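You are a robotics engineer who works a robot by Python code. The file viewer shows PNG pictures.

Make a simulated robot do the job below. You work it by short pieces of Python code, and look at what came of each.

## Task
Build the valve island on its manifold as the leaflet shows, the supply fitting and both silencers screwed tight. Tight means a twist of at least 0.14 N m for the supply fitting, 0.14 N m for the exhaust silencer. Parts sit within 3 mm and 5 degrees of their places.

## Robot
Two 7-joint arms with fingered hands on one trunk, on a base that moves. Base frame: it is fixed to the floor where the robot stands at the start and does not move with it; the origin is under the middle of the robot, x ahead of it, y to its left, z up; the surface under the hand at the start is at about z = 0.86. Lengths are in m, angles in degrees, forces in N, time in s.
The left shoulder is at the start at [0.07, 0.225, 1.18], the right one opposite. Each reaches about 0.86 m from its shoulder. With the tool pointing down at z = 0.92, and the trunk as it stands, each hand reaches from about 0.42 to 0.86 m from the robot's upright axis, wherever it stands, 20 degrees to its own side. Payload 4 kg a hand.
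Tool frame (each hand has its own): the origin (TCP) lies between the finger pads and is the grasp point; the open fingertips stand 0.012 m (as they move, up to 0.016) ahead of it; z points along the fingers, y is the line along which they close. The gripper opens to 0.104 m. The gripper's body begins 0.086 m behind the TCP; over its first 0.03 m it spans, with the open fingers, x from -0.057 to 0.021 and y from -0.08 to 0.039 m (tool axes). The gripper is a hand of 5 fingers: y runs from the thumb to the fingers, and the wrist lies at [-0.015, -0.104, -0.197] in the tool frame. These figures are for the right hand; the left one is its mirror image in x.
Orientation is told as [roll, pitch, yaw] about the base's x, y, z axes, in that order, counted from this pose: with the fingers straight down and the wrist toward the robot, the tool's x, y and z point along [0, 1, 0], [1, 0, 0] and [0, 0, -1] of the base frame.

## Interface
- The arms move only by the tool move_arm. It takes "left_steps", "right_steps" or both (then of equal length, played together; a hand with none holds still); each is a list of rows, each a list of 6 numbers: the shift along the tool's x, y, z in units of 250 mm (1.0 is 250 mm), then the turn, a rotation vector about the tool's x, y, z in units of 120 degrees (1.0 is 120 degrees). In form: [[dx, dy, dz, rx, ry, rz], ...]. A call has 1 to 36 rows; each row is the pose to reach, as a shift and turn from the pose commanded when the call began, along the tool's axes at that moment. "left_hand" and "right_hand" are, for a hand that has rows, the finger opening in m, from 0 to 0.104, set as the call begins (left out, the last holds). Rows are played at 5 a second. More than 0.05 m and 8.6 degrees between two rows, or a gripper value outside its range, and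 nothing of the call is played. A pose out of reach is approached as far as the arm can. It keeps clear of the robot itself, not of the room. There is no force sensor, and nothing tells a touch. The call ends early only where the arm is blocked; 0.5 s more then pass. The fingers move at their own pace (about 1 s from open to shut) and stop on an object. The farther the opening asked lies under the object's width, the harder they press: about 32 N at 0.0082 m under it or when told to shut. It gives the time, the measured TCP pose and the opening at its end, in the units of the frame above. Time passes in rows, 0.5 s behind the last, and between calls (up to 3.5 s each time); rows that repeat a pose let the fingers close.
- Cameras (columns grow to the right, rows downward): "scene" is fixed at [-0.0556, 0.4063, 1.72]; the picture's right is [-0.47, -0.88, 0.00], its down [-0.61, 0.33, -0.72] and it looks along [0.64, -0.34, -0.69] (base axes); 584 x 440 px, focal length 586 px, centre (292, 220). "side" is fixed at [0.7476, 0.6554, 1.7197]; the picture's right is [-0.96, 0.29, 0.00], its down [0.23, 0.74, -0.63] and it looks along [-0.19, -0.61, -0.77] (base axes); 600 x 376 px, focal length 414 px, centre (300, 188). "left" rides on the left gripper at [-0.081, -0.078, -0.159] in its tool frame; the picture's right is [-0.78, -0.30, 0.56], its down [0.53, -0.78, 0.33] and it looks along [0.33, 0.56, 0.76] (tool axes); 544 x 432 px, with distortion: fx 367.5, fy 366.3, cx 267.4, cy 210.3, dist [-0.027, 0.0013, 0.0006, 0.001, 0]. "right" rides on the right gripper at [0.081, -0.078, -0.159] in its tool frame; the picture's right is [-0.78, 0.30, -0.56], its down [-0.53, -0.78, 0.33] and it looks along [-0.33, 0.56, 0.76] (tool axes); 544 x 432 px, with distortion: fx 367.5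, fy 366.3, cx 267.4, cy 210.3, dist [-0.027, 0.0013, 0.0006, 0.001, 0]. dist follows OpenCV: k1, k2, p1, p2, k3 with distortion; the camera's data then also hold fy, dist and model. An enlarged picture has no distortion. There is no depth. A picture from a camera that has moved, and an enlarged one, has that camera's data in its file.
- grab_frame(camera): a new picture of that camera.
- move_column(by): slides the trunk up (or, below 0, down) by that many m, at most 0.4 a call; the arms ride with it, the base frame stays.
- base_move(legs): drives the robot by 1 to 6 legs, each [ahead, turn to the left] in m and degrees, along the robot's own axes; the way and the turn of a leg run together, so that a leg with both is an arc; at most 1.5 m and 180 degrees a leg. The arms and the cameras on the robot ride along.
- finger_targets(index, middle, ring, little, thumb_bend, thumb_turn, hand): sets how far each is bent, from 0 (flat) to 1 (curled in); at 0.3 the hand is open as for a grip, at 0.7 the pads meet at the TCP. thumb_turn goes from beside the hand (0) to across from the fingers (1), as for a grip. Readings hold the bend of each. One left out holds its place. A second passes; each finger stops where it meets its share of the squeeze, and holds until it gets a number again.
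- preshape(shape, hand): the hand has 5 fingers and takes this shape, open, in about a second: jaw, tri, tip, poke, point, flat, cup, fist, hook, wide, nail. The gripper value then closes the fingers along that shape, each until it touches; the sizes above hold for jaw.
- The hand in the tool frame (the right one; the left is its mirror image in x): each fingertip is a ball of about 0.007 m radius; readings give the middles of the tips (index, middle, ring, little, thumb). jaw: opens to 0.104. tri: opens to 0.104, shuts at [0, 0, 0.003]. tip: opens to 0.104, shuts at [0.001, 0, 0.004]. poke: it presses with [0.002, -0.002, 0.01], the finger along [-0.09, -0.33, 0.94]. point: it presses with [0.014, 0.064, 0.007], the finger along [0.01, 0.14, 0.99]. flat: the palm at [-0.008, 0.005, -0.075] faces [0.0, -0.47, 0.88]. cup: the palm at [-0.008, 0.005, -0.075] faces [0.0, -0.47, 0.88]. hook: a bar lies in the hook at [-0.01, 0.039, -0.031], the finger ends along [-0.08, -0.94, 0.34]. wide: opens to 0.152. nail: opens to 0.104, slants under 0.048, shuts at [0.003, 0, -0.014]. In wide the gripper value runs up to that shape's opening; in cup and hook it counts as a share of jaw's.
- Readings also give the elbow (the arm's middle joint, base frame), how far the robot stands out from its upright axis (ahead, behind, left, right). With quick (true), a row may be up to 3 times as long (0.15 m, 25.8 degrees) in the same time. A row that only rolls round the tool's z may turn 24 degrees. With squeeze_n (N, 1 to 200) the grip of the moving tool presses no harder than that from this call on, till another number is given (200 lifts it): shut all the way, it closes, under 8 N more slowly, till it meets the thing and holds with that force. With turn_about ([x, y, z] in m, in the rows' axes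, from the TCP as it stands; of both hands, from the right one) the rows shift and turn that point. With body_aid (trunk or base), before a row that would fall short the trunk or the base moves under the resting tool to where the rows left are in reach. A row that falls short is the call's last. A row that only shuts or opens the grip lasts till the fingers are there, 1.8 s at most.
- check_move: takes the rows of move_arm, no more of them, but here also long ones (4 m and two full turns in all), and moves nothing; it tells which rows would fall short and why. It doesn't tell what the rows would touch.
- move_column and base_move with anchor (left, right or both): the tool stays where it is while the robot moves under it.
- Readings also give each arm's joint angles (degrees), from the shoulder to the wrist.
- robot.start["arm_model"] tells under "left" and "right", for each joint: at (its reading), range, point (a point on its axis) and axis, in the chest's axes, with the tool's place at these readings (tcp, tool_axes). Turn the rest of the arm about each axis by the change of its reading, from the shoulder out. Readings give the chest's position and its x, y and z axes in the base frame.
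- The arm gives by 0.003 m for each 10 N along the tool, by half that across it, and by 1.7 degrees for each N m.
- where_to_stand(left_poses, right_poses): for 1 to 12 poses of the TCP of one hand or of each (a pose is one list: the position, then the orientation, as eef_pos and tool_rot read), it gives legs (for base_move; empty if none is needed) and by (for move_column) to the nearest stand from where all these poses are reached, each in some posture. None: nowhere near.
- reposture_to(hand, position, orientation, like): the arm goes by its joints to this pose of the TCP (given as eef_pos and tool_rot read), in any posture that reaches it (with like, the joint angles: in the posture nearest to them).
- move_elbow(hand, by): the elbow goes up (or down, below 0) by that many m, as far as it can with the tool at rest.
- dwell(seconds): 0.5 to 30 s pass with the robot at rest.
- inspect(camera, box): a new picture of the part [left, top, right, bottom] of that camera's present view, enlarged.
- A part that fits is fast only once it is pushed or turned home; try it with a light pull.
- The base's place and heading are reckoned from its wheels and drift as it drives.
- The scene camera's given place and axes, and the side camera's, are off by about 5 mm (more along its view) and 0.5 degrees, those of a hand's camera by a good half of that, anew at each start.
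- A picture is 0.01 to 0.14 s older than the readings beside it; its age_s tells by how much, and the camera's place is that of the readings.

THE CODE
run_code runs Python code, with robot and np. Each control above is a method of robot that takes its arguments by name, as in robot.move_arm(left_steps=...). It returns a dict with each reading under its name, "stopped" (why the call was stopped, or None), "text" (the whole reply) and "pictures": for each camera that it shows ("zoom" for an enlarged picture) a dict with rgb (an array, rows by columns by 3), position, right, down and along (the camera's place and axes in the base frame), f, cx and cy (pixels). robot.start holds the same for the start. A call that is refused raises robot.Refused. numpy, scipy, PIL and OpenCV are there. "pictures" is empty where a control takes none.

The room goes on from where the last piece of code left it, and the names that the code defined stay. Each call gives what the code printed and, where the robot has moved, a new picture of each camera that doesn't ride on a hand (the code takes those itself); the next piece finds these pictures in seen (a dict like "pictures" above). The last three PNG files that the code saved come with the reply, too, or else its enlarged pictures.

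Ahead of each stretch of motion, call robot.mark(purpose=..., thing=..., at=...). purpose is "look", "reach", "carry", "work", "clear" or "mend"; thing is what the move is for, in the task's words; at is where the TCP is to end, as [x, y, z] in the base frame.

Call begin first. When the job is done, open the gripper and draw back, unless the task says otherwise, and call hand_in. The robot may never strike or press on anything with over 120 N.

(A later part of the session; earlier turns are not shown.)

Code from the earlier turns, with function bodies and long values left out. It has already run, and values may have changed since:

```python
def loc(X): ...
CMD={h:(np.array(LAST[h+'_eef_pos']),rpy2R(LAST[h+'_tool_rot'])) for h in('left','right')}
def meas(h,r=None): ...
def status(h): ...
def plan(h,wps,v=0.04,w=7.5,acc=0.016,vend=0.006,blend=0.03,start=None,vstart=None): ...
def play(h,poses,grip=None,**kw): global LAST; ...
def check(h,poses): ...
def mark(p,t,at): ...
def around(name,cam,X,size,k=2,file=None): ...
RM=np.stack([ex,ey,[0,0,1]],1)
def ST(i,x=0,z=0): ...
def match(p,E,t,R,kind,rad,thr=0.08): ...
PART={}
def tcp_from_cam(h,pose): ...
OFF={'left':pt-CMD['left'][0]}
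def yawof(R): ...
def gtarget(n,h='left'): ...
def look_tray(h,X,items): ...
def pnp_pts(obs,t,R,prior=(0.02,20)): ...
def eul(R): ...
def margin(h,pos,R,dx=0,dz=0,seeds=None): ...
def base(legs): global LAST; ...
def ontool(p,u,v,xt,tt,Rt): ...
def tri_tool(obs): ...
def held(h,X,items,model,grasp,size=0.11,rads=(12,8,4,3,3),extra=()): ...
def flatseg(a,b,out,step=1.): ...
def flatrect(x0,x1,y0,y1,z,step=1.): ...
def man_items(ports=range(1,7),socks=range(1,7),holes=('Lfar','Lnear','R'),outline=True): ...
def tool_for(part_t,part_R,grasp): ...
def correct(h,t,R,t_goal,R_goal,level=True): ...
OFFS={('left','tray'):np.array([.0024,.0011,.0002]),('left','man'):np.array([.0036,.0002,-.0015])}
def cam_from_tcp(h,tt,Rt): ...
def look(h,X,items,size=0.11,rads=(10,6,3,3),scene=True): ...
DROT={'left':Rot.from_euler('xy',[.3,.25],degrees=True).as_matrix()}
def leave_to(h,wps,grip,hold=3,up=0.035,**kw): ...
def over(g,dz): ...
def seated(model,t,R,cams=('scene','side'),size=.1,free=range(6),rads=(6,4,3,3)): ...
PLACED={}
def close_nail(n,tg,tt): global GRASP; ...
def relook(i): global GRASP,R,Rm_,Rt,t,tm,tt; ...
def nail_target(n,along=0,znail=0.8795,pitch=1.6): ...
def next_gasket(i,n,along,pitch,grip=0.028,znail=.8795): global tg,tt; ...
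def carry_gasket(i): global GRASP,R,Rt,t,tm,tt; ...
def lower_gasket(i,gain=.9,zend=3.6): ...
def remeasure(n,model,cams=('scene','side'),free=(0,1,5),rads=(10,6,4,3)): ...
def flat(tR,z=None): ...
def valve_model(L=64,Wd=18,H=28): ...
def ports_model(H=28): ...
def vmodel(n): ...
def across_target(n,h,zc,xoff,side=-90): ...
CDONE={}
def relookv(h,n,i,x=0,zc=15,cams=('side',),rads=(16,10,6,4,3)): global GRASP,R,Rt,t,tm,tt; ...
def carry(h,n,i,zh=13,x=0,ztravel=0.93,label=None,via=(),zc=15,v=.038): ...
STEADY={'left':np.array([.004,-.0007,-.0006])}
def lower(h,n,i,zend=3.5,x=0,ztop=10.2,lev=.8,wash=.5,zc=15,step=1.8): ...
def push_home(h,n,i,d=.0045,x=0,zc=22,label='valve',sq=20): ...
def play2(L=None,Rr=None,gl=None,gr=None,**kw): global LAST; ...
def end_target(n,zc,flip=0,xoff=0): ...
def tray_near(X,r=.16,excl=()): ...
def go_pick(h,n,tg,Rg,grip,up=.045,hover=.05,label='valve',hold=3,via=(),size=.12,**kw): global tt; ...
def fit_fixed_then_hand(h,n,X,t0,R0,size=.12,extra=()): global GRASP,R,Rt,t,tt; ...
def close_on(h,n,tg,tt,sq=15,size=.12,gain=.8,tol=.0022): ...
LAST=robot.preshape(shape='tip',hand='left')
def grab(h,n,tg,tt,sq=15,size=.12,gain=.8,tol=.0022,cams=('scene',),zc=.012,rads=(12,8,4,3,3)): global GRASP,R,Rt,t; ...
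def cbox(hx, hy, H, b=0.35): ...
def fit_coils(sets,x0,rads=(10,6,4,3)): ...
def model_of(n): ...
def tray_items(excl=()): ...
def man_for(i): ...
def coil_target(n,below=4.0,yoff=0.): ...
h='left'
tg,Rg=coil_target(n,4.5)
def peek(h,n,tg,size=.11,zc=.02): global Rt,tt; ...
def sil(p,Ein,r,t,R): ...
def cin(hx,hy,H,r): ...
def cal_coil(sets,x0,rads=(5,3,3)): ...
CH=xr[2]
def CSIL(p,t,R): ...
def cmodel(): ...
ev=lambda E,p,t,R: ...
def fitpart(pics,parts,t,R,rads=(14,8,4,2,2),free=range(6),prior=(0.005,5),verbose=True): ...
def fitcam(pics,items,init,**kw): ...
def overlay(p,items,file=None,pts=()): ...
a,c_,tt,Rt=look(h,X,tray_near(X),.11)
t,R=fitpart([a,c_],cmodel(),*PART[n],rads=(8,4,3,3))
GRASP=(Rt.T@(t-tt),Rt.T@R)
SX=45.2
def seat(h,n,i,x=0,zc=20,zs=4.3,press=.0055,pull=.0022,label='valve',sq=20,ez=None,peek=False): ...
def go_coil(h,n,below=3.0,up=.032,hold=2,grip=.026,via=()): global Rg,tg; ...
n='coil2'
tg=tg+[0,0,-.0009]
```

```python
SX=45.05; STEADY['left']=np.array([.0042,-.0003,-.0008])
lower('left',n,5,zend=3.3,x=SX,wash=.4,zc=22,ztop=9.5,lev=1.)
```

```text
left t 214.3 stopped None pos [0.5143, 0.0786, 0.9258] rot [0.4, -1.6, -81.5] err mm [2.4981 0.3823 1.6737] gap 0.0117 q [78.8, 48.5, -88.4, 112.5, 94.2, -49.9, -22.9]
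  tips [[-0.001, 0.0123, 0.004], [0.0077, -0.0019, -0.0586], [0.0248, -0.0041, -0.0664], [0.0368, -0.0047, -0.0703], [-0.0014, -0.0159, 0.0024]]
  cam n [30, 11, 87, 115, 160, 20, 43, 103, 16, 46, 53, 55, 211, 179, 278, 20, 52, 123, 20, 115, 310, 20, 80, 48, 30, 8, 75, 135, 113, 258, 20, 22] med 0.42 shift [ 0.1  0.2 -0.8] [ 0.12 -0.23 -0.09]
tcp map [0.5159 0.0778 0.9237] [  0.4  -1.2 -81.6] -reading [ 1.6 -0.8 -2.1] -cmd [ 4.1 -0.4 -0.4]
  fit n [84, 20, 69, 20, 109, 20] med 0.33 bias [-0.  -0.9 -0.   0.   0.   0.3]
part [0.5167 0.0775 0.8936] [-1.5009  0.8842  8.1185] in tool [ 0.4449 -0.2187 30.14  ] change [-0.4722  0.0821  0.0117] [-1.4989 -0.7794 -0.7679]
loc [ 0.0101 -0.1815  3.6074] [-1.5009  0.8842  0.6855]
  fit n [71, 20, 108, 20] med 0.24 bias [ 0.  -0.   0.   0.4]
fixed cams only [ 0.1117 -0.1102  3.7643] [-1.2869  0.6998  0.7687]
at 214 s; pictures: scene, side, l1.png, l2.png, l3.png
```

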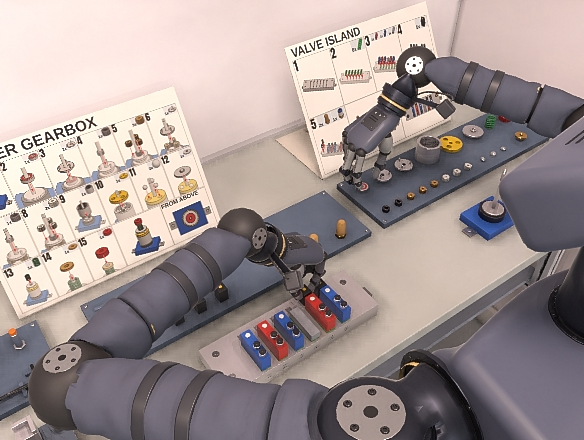

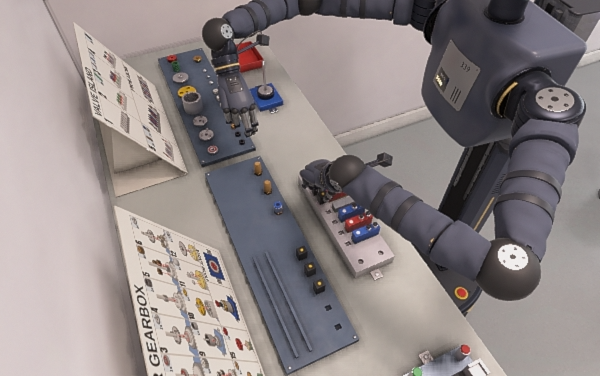

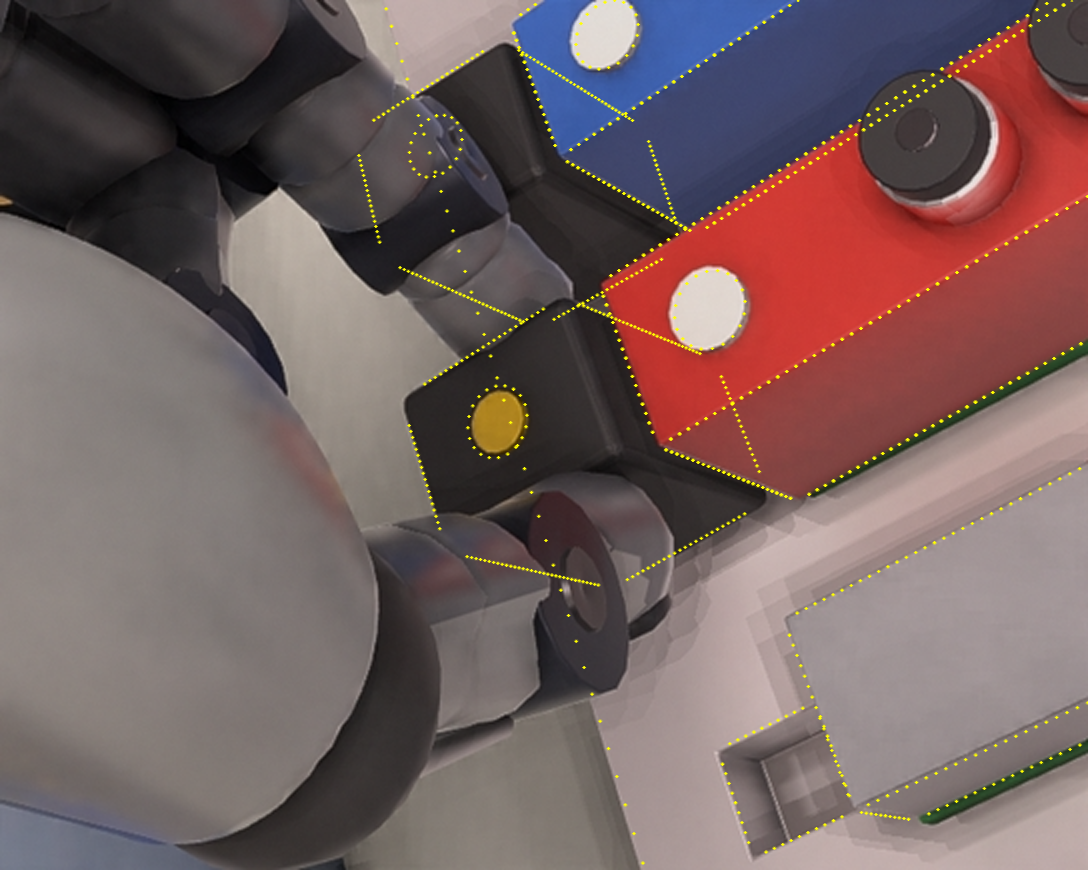

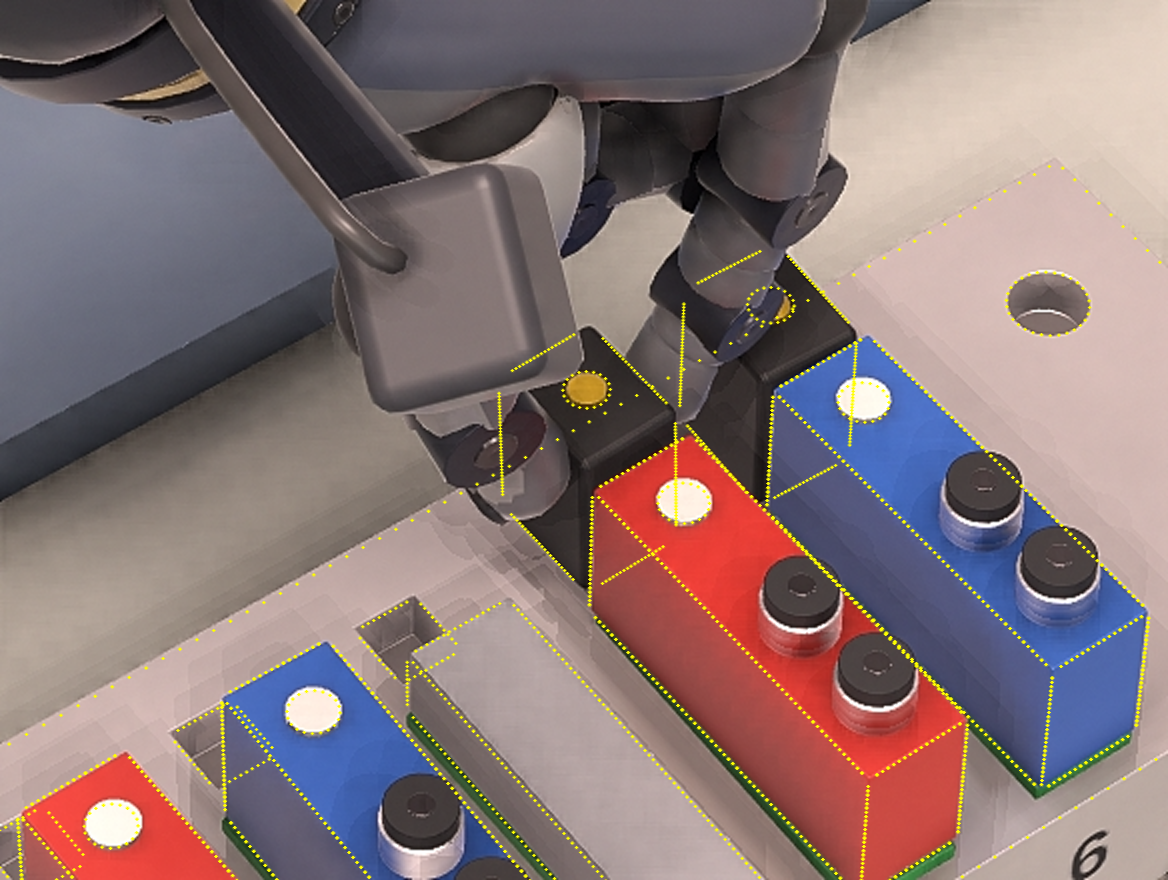

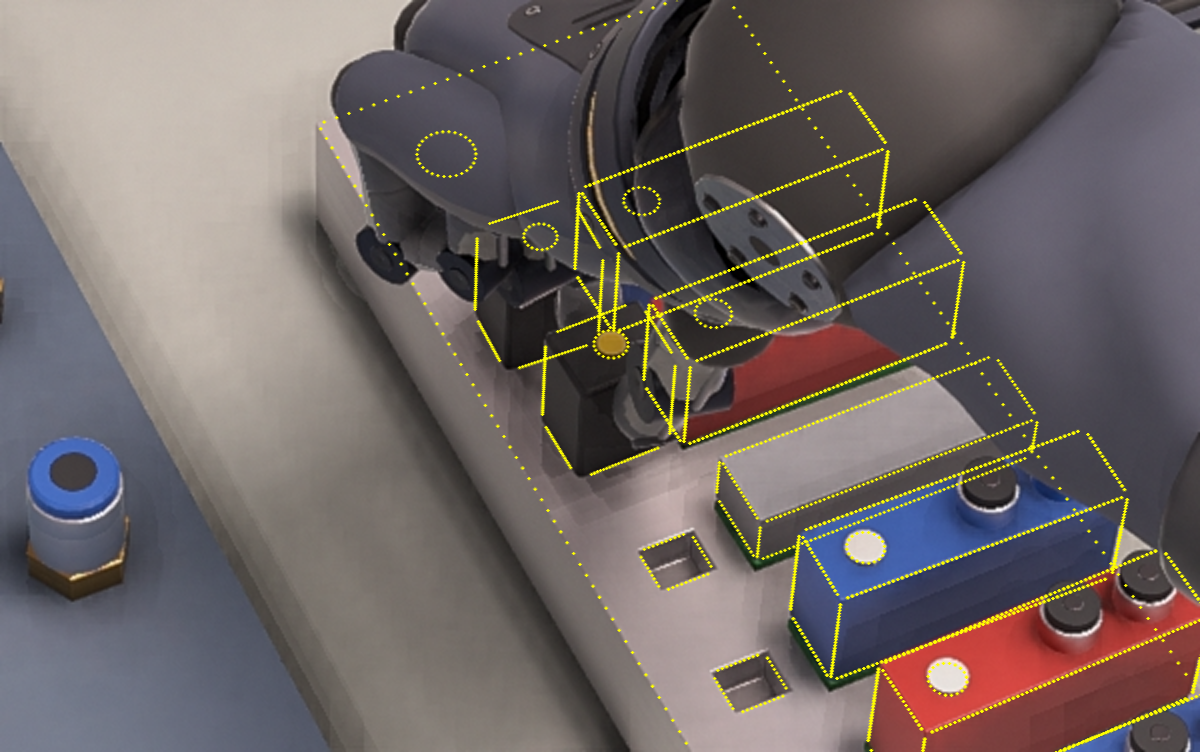

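```python
def let_go_coil(h,n,i):
    global t,R,tt,Rt
    p0,Rc=CMD[h]; mark('work','coil',ST(i,SX,CH+.4+11.3))
    play(h,[(p0+RM@np.array([0,y,z])/1000,Rc) for y,z in [(.8,.4),(2,1.5),(2.4,5),(2.,10),(.3,14)]],0.022); status(h)
    see_coil(h,n,i)
def see_coil(h,n,i,z0=(.5,3.5)):
    global t,R,tt,Rt
    X=ST(i,SX,22); a,c_,tt,Rt=look(h,X,man_for(i),.11); s_=around('a_s','side',X,.11)
    t,R=fitpart([a,c_,s_],cmodel(),ST(i,SX,np.mean(z0)),RM,rads=(14,9,5,3,3)); print('coil',loc(t)+[-SX,33*(i-1),0],eul(RM.T@R),'tcp',loc(tt)+[-SX,33*(i-1),0])
    its=[(E,k,t,R) for E,k in cmodel()]
    for j,p in enumerate([a,c_,s_]): overlay(p,its,'l%d.png'%(j+1))
let_go_coil(h,n,5)
```

```text
left t 216.6 stopped None pos [0.5135, 0.0792, 0.9401] rot [0.4, -1.7, -81.5] err mm [1.7369 0.6848 1.9737] gap 0.0218 q [80.0, 48.8, -87.4, 113.0, 95.3, -51.4, -22.5]
  tips [[0.0001, 0.0182, 0.0039], [0.0094, -0.0045, -0.0477], [0.0254, -0.0077, -0.0582], [0.037, -0.0083, -0.0641], [0.0001, -0.0191, 0.0026]]
  cam n [32, 22, 83, 114, 161, 20, 85, 112, 17, 76, 12, 54, 66, 211, 192, 297, 20, 117, 152, 20, 117, 302, 20, 8, 97, 75, 12, 30, 65, 113, 142, 242, 20, 26, 12] med 0.44 shift [ 0.8  0.1 -0.8] [ 0.16 -0.25 -0.16]
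tcp map [0.5159 0.0784 0.9378] [  0.5  -1.2 -81.7] -reading [ 2.4 -0.8 -2.3] -cmd [ 4.1 -0.1 -0.3]
  fit n [92, 20, 95, 20, 127, 20] med 0.36 bias [ 0.  -0.9 -0.   0.1  0.   0.3]
coil [0.0434 0.2845 0.2222] [-0.1365 -0.3487 -0.0422] tcp [-0.6542  0.7907 47.7895]
at 217 s; pictures: scene, side, l1.png, l2.png, l3.png
```

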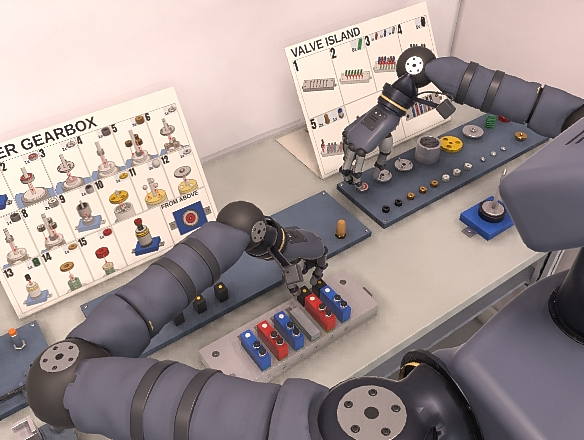

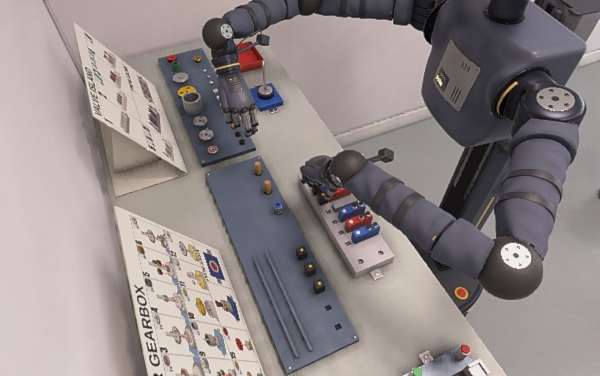

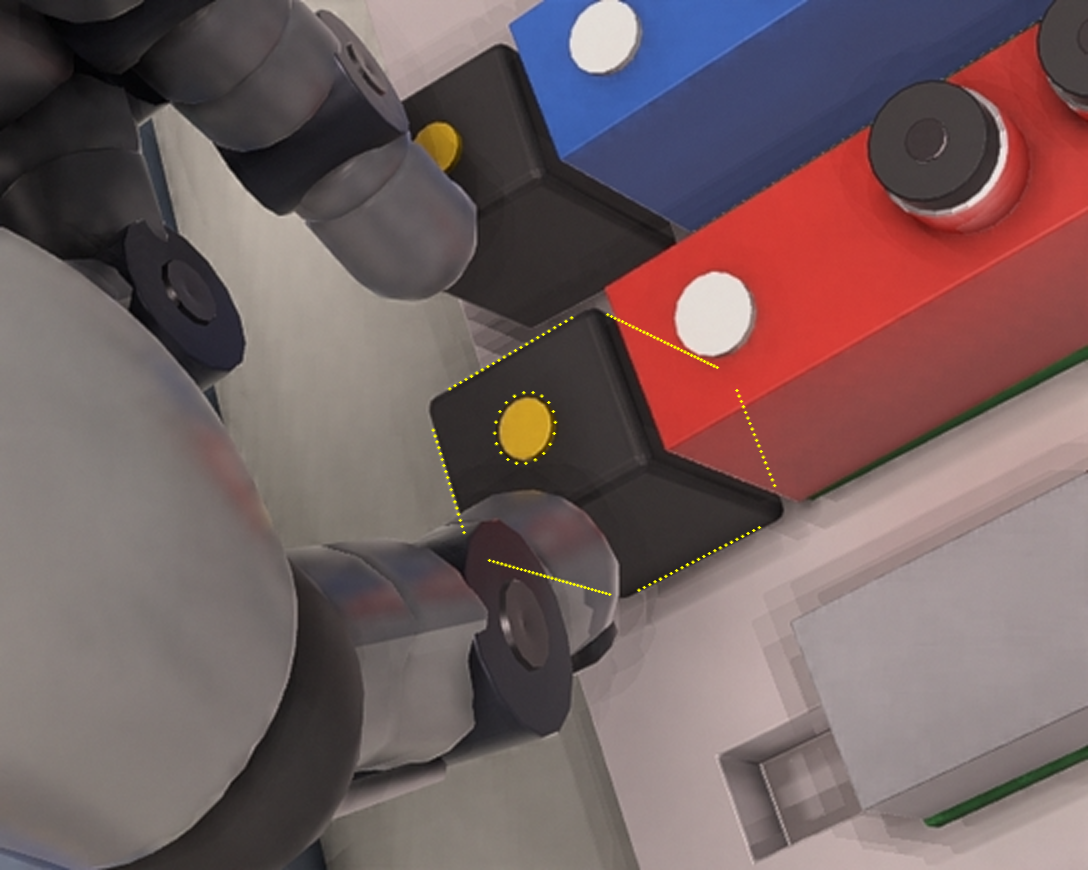

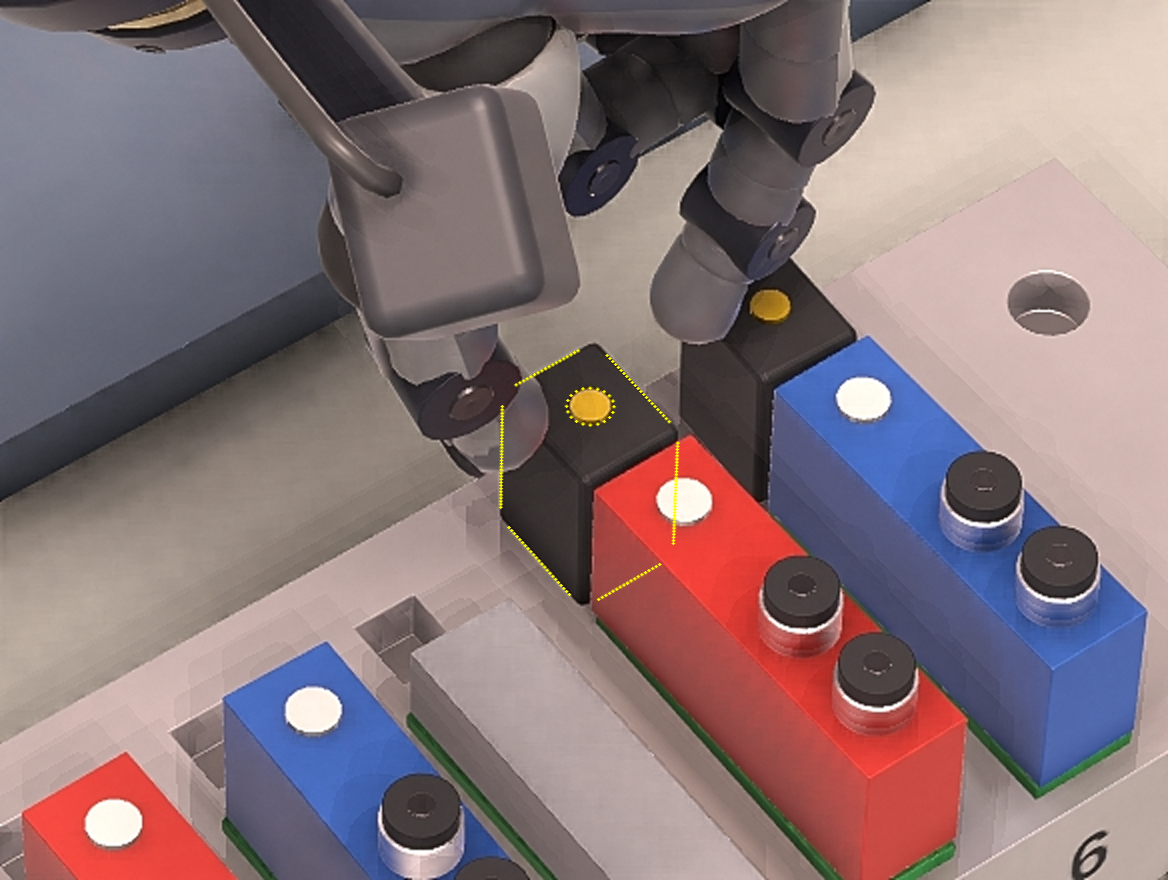

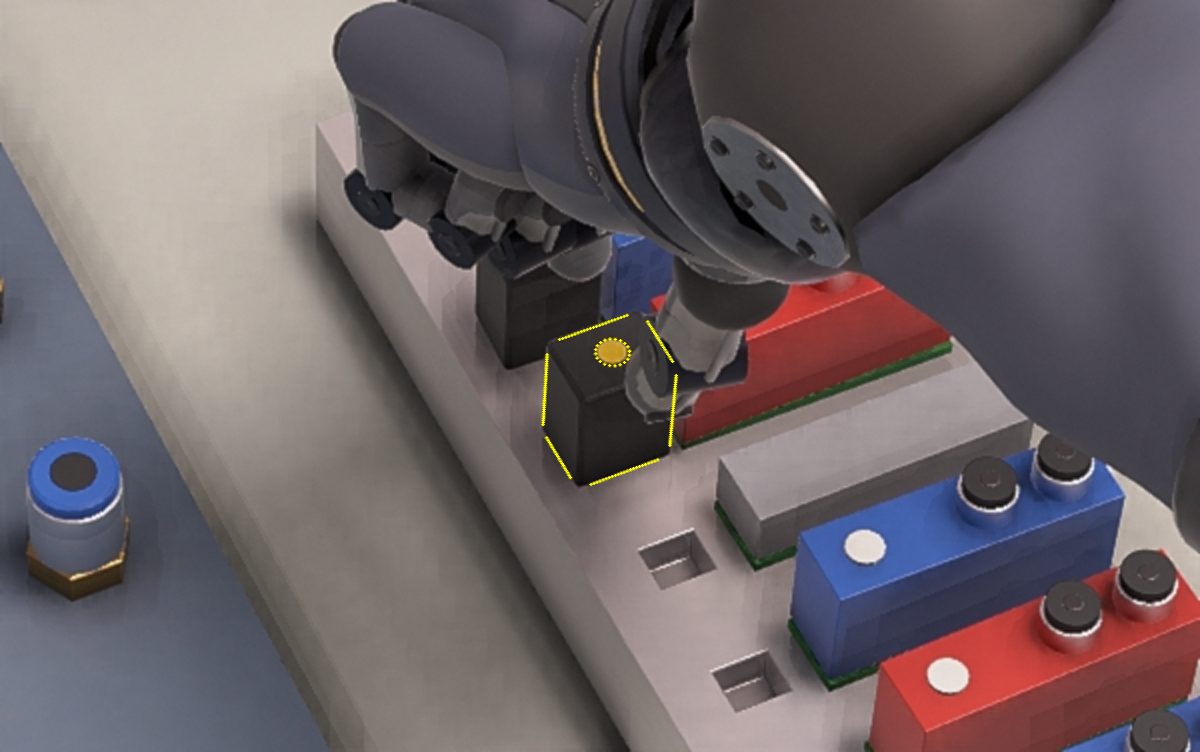

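```python
def press_coil(h,n,i,press=6.5):
    p0,Rc=CMD[h]; lt=loc(tt); top=loc(t)[2]+CH; D=lt[2]-(top+11.2)+press; gap=lt[2]-(top+11.2)
    dxy=RM@np.array([SX+.3-lt[0],-33*(i-1)-.5-lt[1],0])/1000
    zs=[gap*.15,gap*.4,gap*.85]+list(np.linspace(gap,D,4)[1:])
    play(h,[(p0+dxy*min(1,(j+1)/2)+[0,0,-z/1000],Rc) for j,z in enumerate(zs)],0.0,squeeze_n=20); status(h); see_coil(h,n,i,(0,.5))
press_coil(h,n,5)
```

```text
left t 218.1 stopped None pos [0.5152, 0.0781, 0.9336] rot [0.8, -1.8, -81.4] err mm [2.3237 0.7412 7.6945] gap 0.0001 q [79.2, 48.5, -87.5, 112.4, 94.6, -50.8, -22.7]
  tips [[-0.0028, 0.0056, 0.0033], [0.0089, -0.003, -0.0496], [0.025, -0.0072, -0.0577], [0.0362, -0.0064, -0.0645], [0.0003, -0.0068, 0.0035]]
  cam n [33, 25, 82, 113, 159, 20, 81, 107, 15, 62, 13, 51, 60, 190, 189, 293, 20, 103, 139, 20, 120, 312, 20, 81, 58, 14, 30, 70, 127, 148, 252, 20, 31, 14] med 0.51 shift [0.2 0.9 0.5] [ 0.41 -0.18 -0.07]
tcp map [0.5172 0.0781 0.9324] [  0.8  -1.1 -81.5] -reading [ 2.  -0.  -1.2] -cmd [4.3 0.7 6.5]
  fit n [83, 0, 75, 4, 127, 0] med 0.23 bias [0.  0.  0.  1.1 0.  0. ]
coil [-0.0671  0.1734  0.6076] [ 0.023   0.3481 -0.4516] tcp [ 0.6193  0.3139 42.3788]
at 218 s; pictures: scene, side, l1.png, l2.png, l3.png
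```

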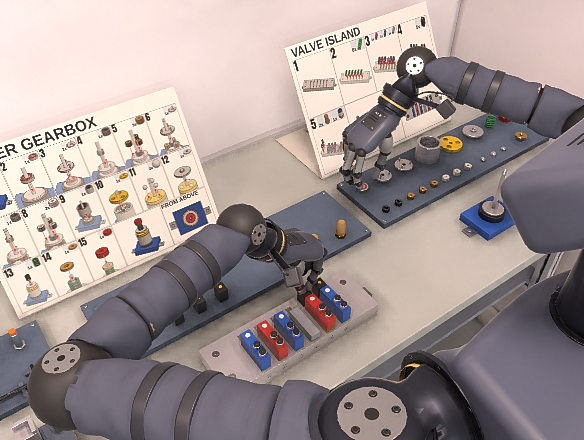

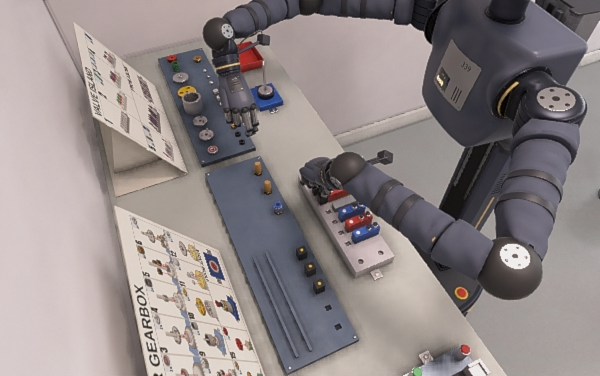

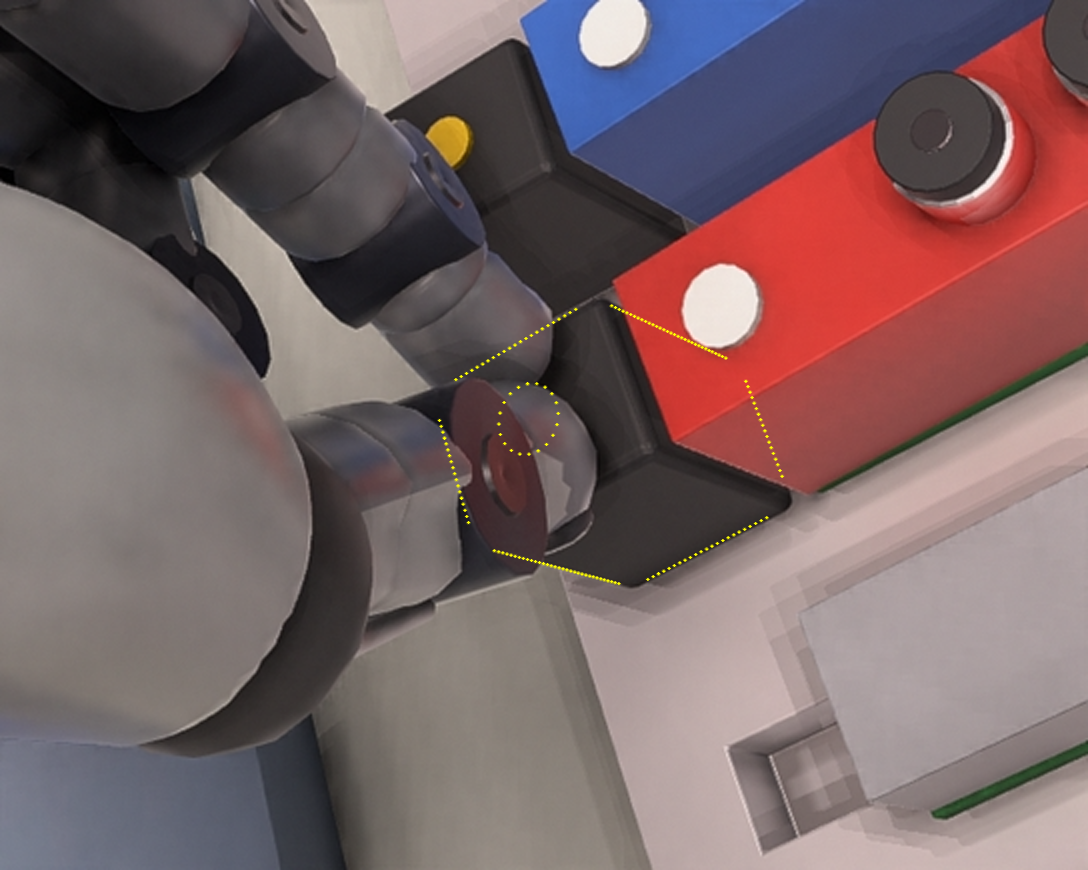

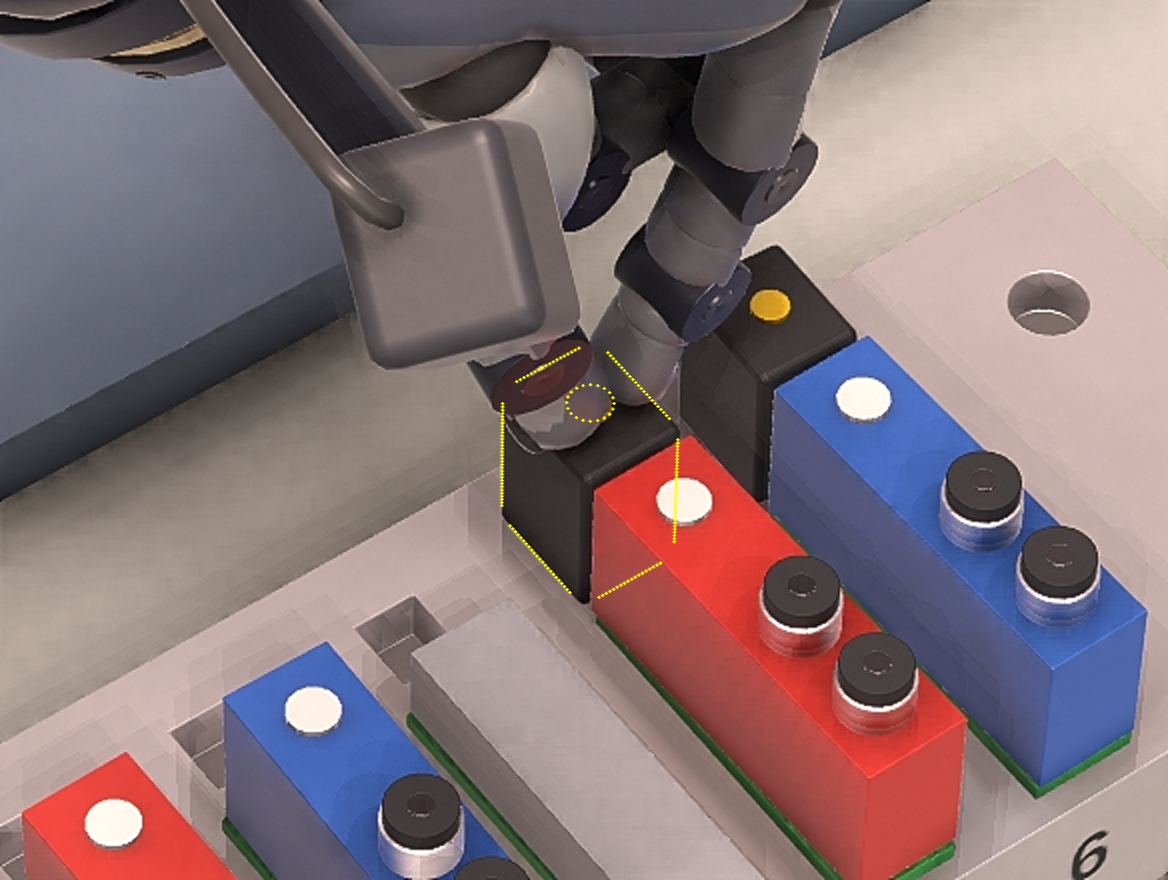

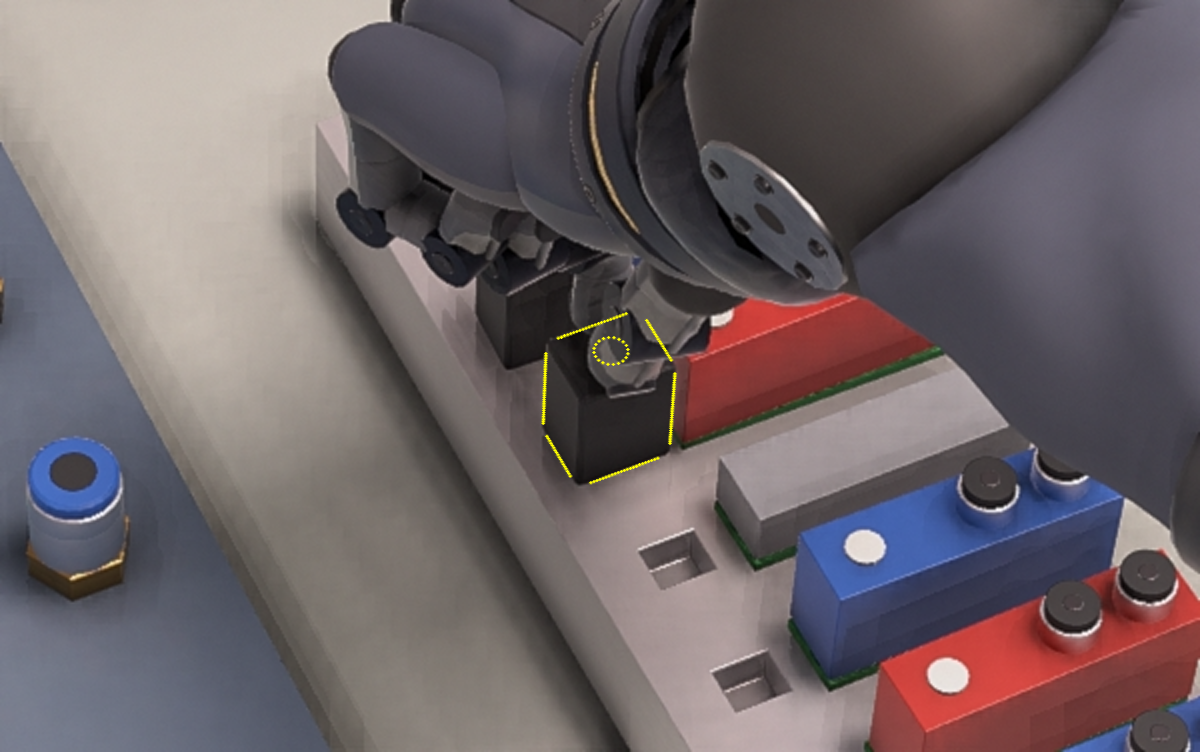

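```python
CDONE[5]=n; PLACED['C5']=flat((t,R))
def leave_to(h,wps,grip,hold=3,up=0.035,vstart=.004,**kw):
    p0,Rc=CMD[h]
    ps=[(p0,Rc)]*hold+plan(h,[(p0+[0,0,up],Rc)]+wps,vstart=vstart,blend=.025,**kw)
    c=check(h,ps)
    if not c.startswith('every row'): print(c); raise Exception('reach')
    play(h,ps,grip)
def go_coil(h,n,below=3.9,up=.032,hold=2,grip=.026,via=(),vstart=.004):
    global tg,Rg
    t0,R0=PART[n]; pc=around('v0','scene',t0+[0,0,.015],.1); ps_=around('v1','side',t0+[0,0,.015],.1)
    t1,R1=fitpart([pc,ps_],cmodel(),t0,R0,rads=(6,3,3),free=(0,1,5)); print(n,'moved',(t1-t0)*1000,yawof(R1)); assert np.linalg.norm(t1-t0)<.002
    tg,Rg=coil_target(n,below,yoff=.0003); tg=tg+RM@np.array([.0005,0,0])
    g=(tg-OFFS[h,'tray'],DROT[h].T@Rg); mark('reach','coil',tg)
    leave_to(h,list(via)+[over(g,.04),over(g,0)],grip,up=up,hold=hold,vend=.002,acc=.013,vstart=vstart); status(h); peek(h,n,tg)
n='coil3'; go_coil(h,n,below=4.8,hold=0,vstart=.01,up=.03)
```

```text
fit n [59, 0, 130, 20] med 0.14 bias [0.  0.  0.  0.1]
coil3 moved [-0.0391 -0.0238  0.    ] 7.673394813226887
left t 220.7 stopped None pos [0.5975, 0.2911, 0.9028] rot [0.2, -0.2, -82.0] err mm [2.2914 1.1103 0.6356] gap 0.0271 q [74.0, 59.6, -82.2, 83.0, 117.1, -65.7, -68.5]
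  tips [[0.0008, 0.0195, 0.0044], [0.0089, -0.003, -0.0468], [0.0254, -0.0076, -0.0561], [0.0376, -0.0072, -0.0624], [0.0002, -0.0201, 0.0031]]
  cam n [123, 20, 64, 14, 116, 20, 72, 10, 82, 9, 69] med 0.15 shift [ 0.8 -0.4  0.3] [ 0.06 -0.11 -0.01]
tcp map [0.6001 0.2895 0.9017] [  0.1   0.2 -82. ] -reading [ 2.6 -1.6 -1.1] -cmd [ 4.9 -0.5 -0.5]
to go [-2.5822  0.4095  0.0344]
at 221 s; pictures: scene, side, l1.png, l2.png
```

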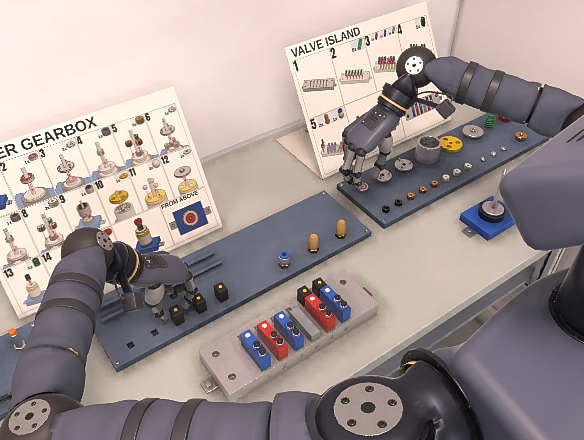

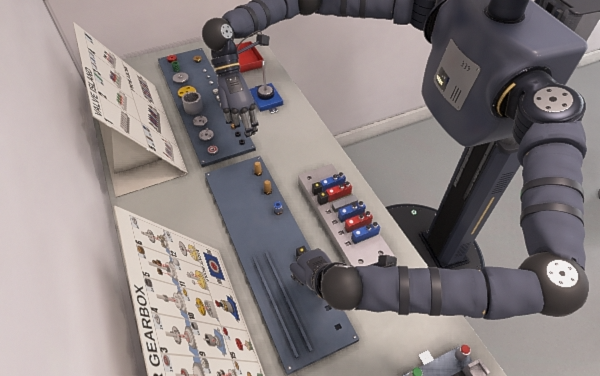

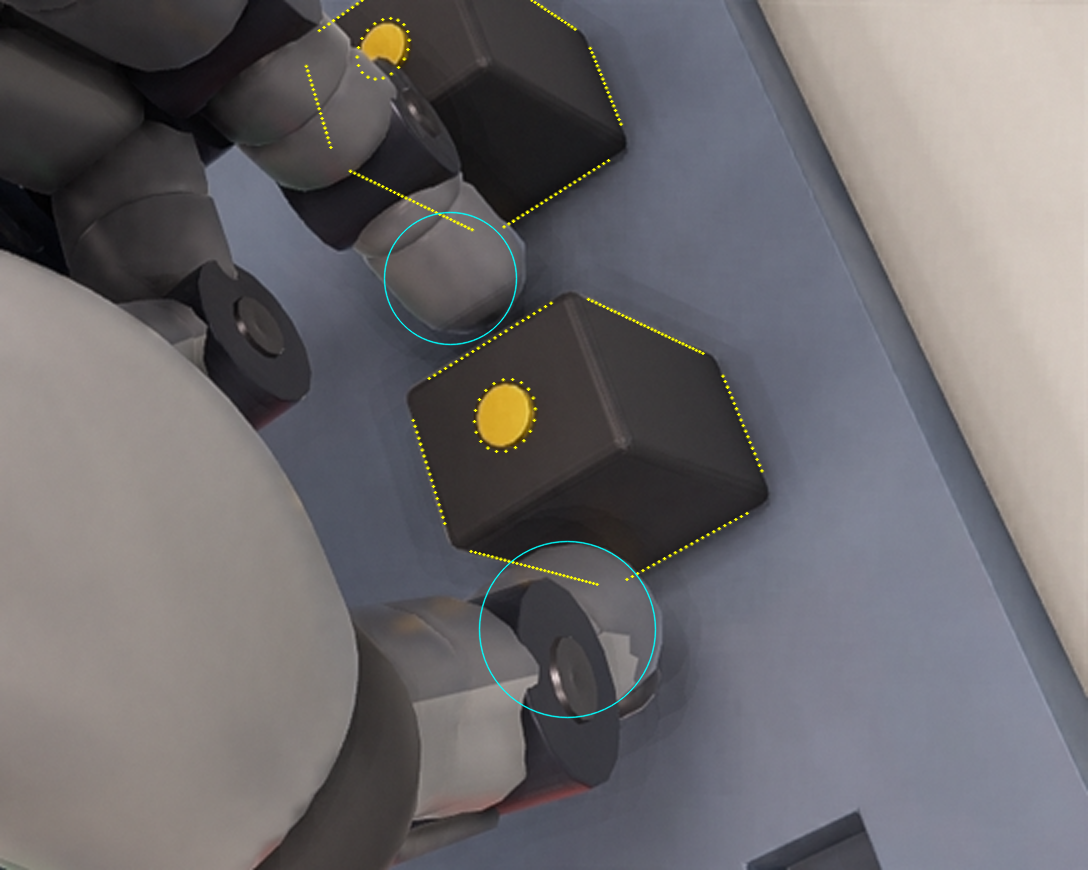

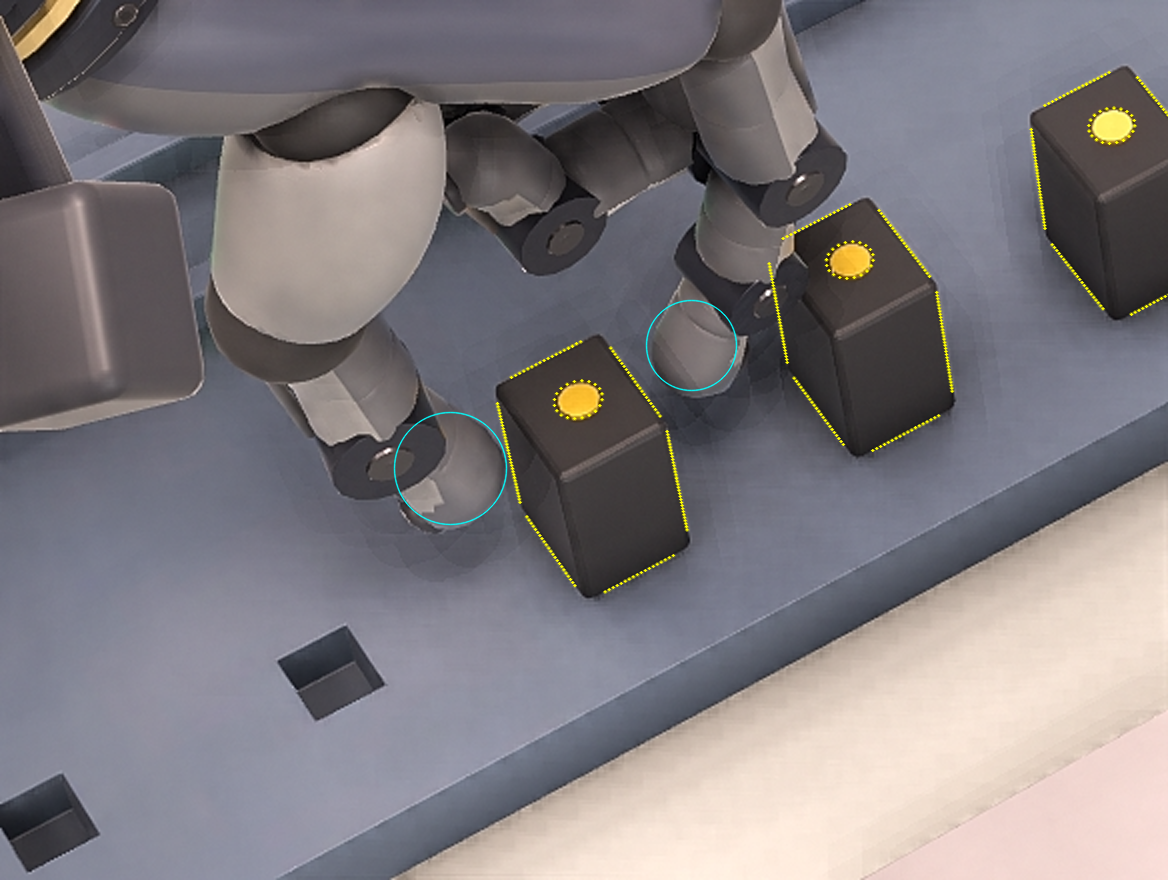

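```python
grab(h,n,tg,tt,sq=12,zc=.02,size=.11,tol=.002,gain=.7,rads=(8,4,3,3))
assert .010<LAST['left_finger_gap']<.018 and np.abs(eul(R)[:2]).max()<3 and GRASP[0][2]<.0318
OFFS['left','man']=np.array([.004,-.0003,-.0008])
carry('left',n,3,x=SX+.6,zh=12.,ztravel=.928,label='coil',zc=22)
```

```text
left t 222.2 stopped None pos [0.5963, 0.2899, 0.903] rot [0.2, -0.1, -82.0] err mm [ 2.899  -0.3764  0.8115] gap 0.0144 q [73.9, 60.0, -82.1, 83.6, 117.0, -65.6, -68.3]
  tips [[-0.0016, 0.0126, 0.0037], [0.0077, -0.0028, -0.0547], [0.0253, -0.0077, -0.0604], [0.0364, -0.0086, -0.0665], [0.0004, -0.0156, 0.0033]]
  cam n [62, 20, 73, 73, 65] med 0.12 shift [-0.2  1.1 -0.3] [-0.03 -0.06 -0.01]
tcp map [0.5981 0.2896 0.9013] [  0.    0.2 -82. ] -reading [ 1.8 -0.3 -1.7] -cmd [ 4.7 -0.7 -0.9]
  fit n [117, 20, 108, 20] med 0.21 bias [ 0.  -0.5  0.  -0. ]
[0.5972 0.2897 0.8723] [-0.1499 -0.2483  6.9156] moved [ 0.4033  0.2128 -0.0536] in tool [-0.9146 -0.1242 29.0129]
left t 224.9 stopped None pos [0.5059, 0.1427, 0.9329] rot [0.1, -0.2, -81.0] err mm [ 0.1707 -0.6609  1.0917] gap 0.0143 q [76.7, 58.1, -85.7, 114.3, 99.1, -53.4, -31.4]
  tips [[-0.001, 0.012, 0.0034], [0.0076, -0.0032, -0.0581], [0.0249, -0.0049, -0.0669], [0.0367, -0.0055, -0.0721], [0.0004, -0.0156, 0.0033]]
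  cam n [44, 18, 114, 65, 166, 20, 94, 106, 20, 56, 68, 69, 168, 186, 312, 20, 37, 37, 113, 309, 20, 208, 310, 20, 53, 18, 75, 232, 186, 294, 20, 111, 256, 20, 51, 123, 25, 72, 10] med 0.49 shift [ 0.  -0.4 -0.8] [ 0.12 -0.32 -0.06]
tcp map [0.5078 0.1416 0.9305] [  0.2   0.2 -81.1] -reading [ 1.9 -1.1 -2.4] -cmd [ 2.  -1.8 -1.3]
  fit n [78, 20, 103, 20, 111, 20] med 0.27 bias [ 0.  -1.  -0.  -0.1  0.  -0. ]
part [0.5071 0.1413 0.9013] [-0.6609 -0.1589  8.2633] in tool [-0.8366  0.2596 29.244 ] change [0.078  0.3837 0.2311] [-0.5236 -0.2886 -0.3933]
loc [-1.8274 -1.6403 11.2623] [-0.6609 -0.1589  0.8304]
  fit n [103, 20, 111, 20] med 0.25 bias [ 0.  -0.1  0.  -0. ]
fixed cams only [-1.8659 -1.6556 11.3006] [-0.5938 -0.0286  0.7224]
at 225 s; pictures: scene, side, l1.png, l2.png, l3.png
```

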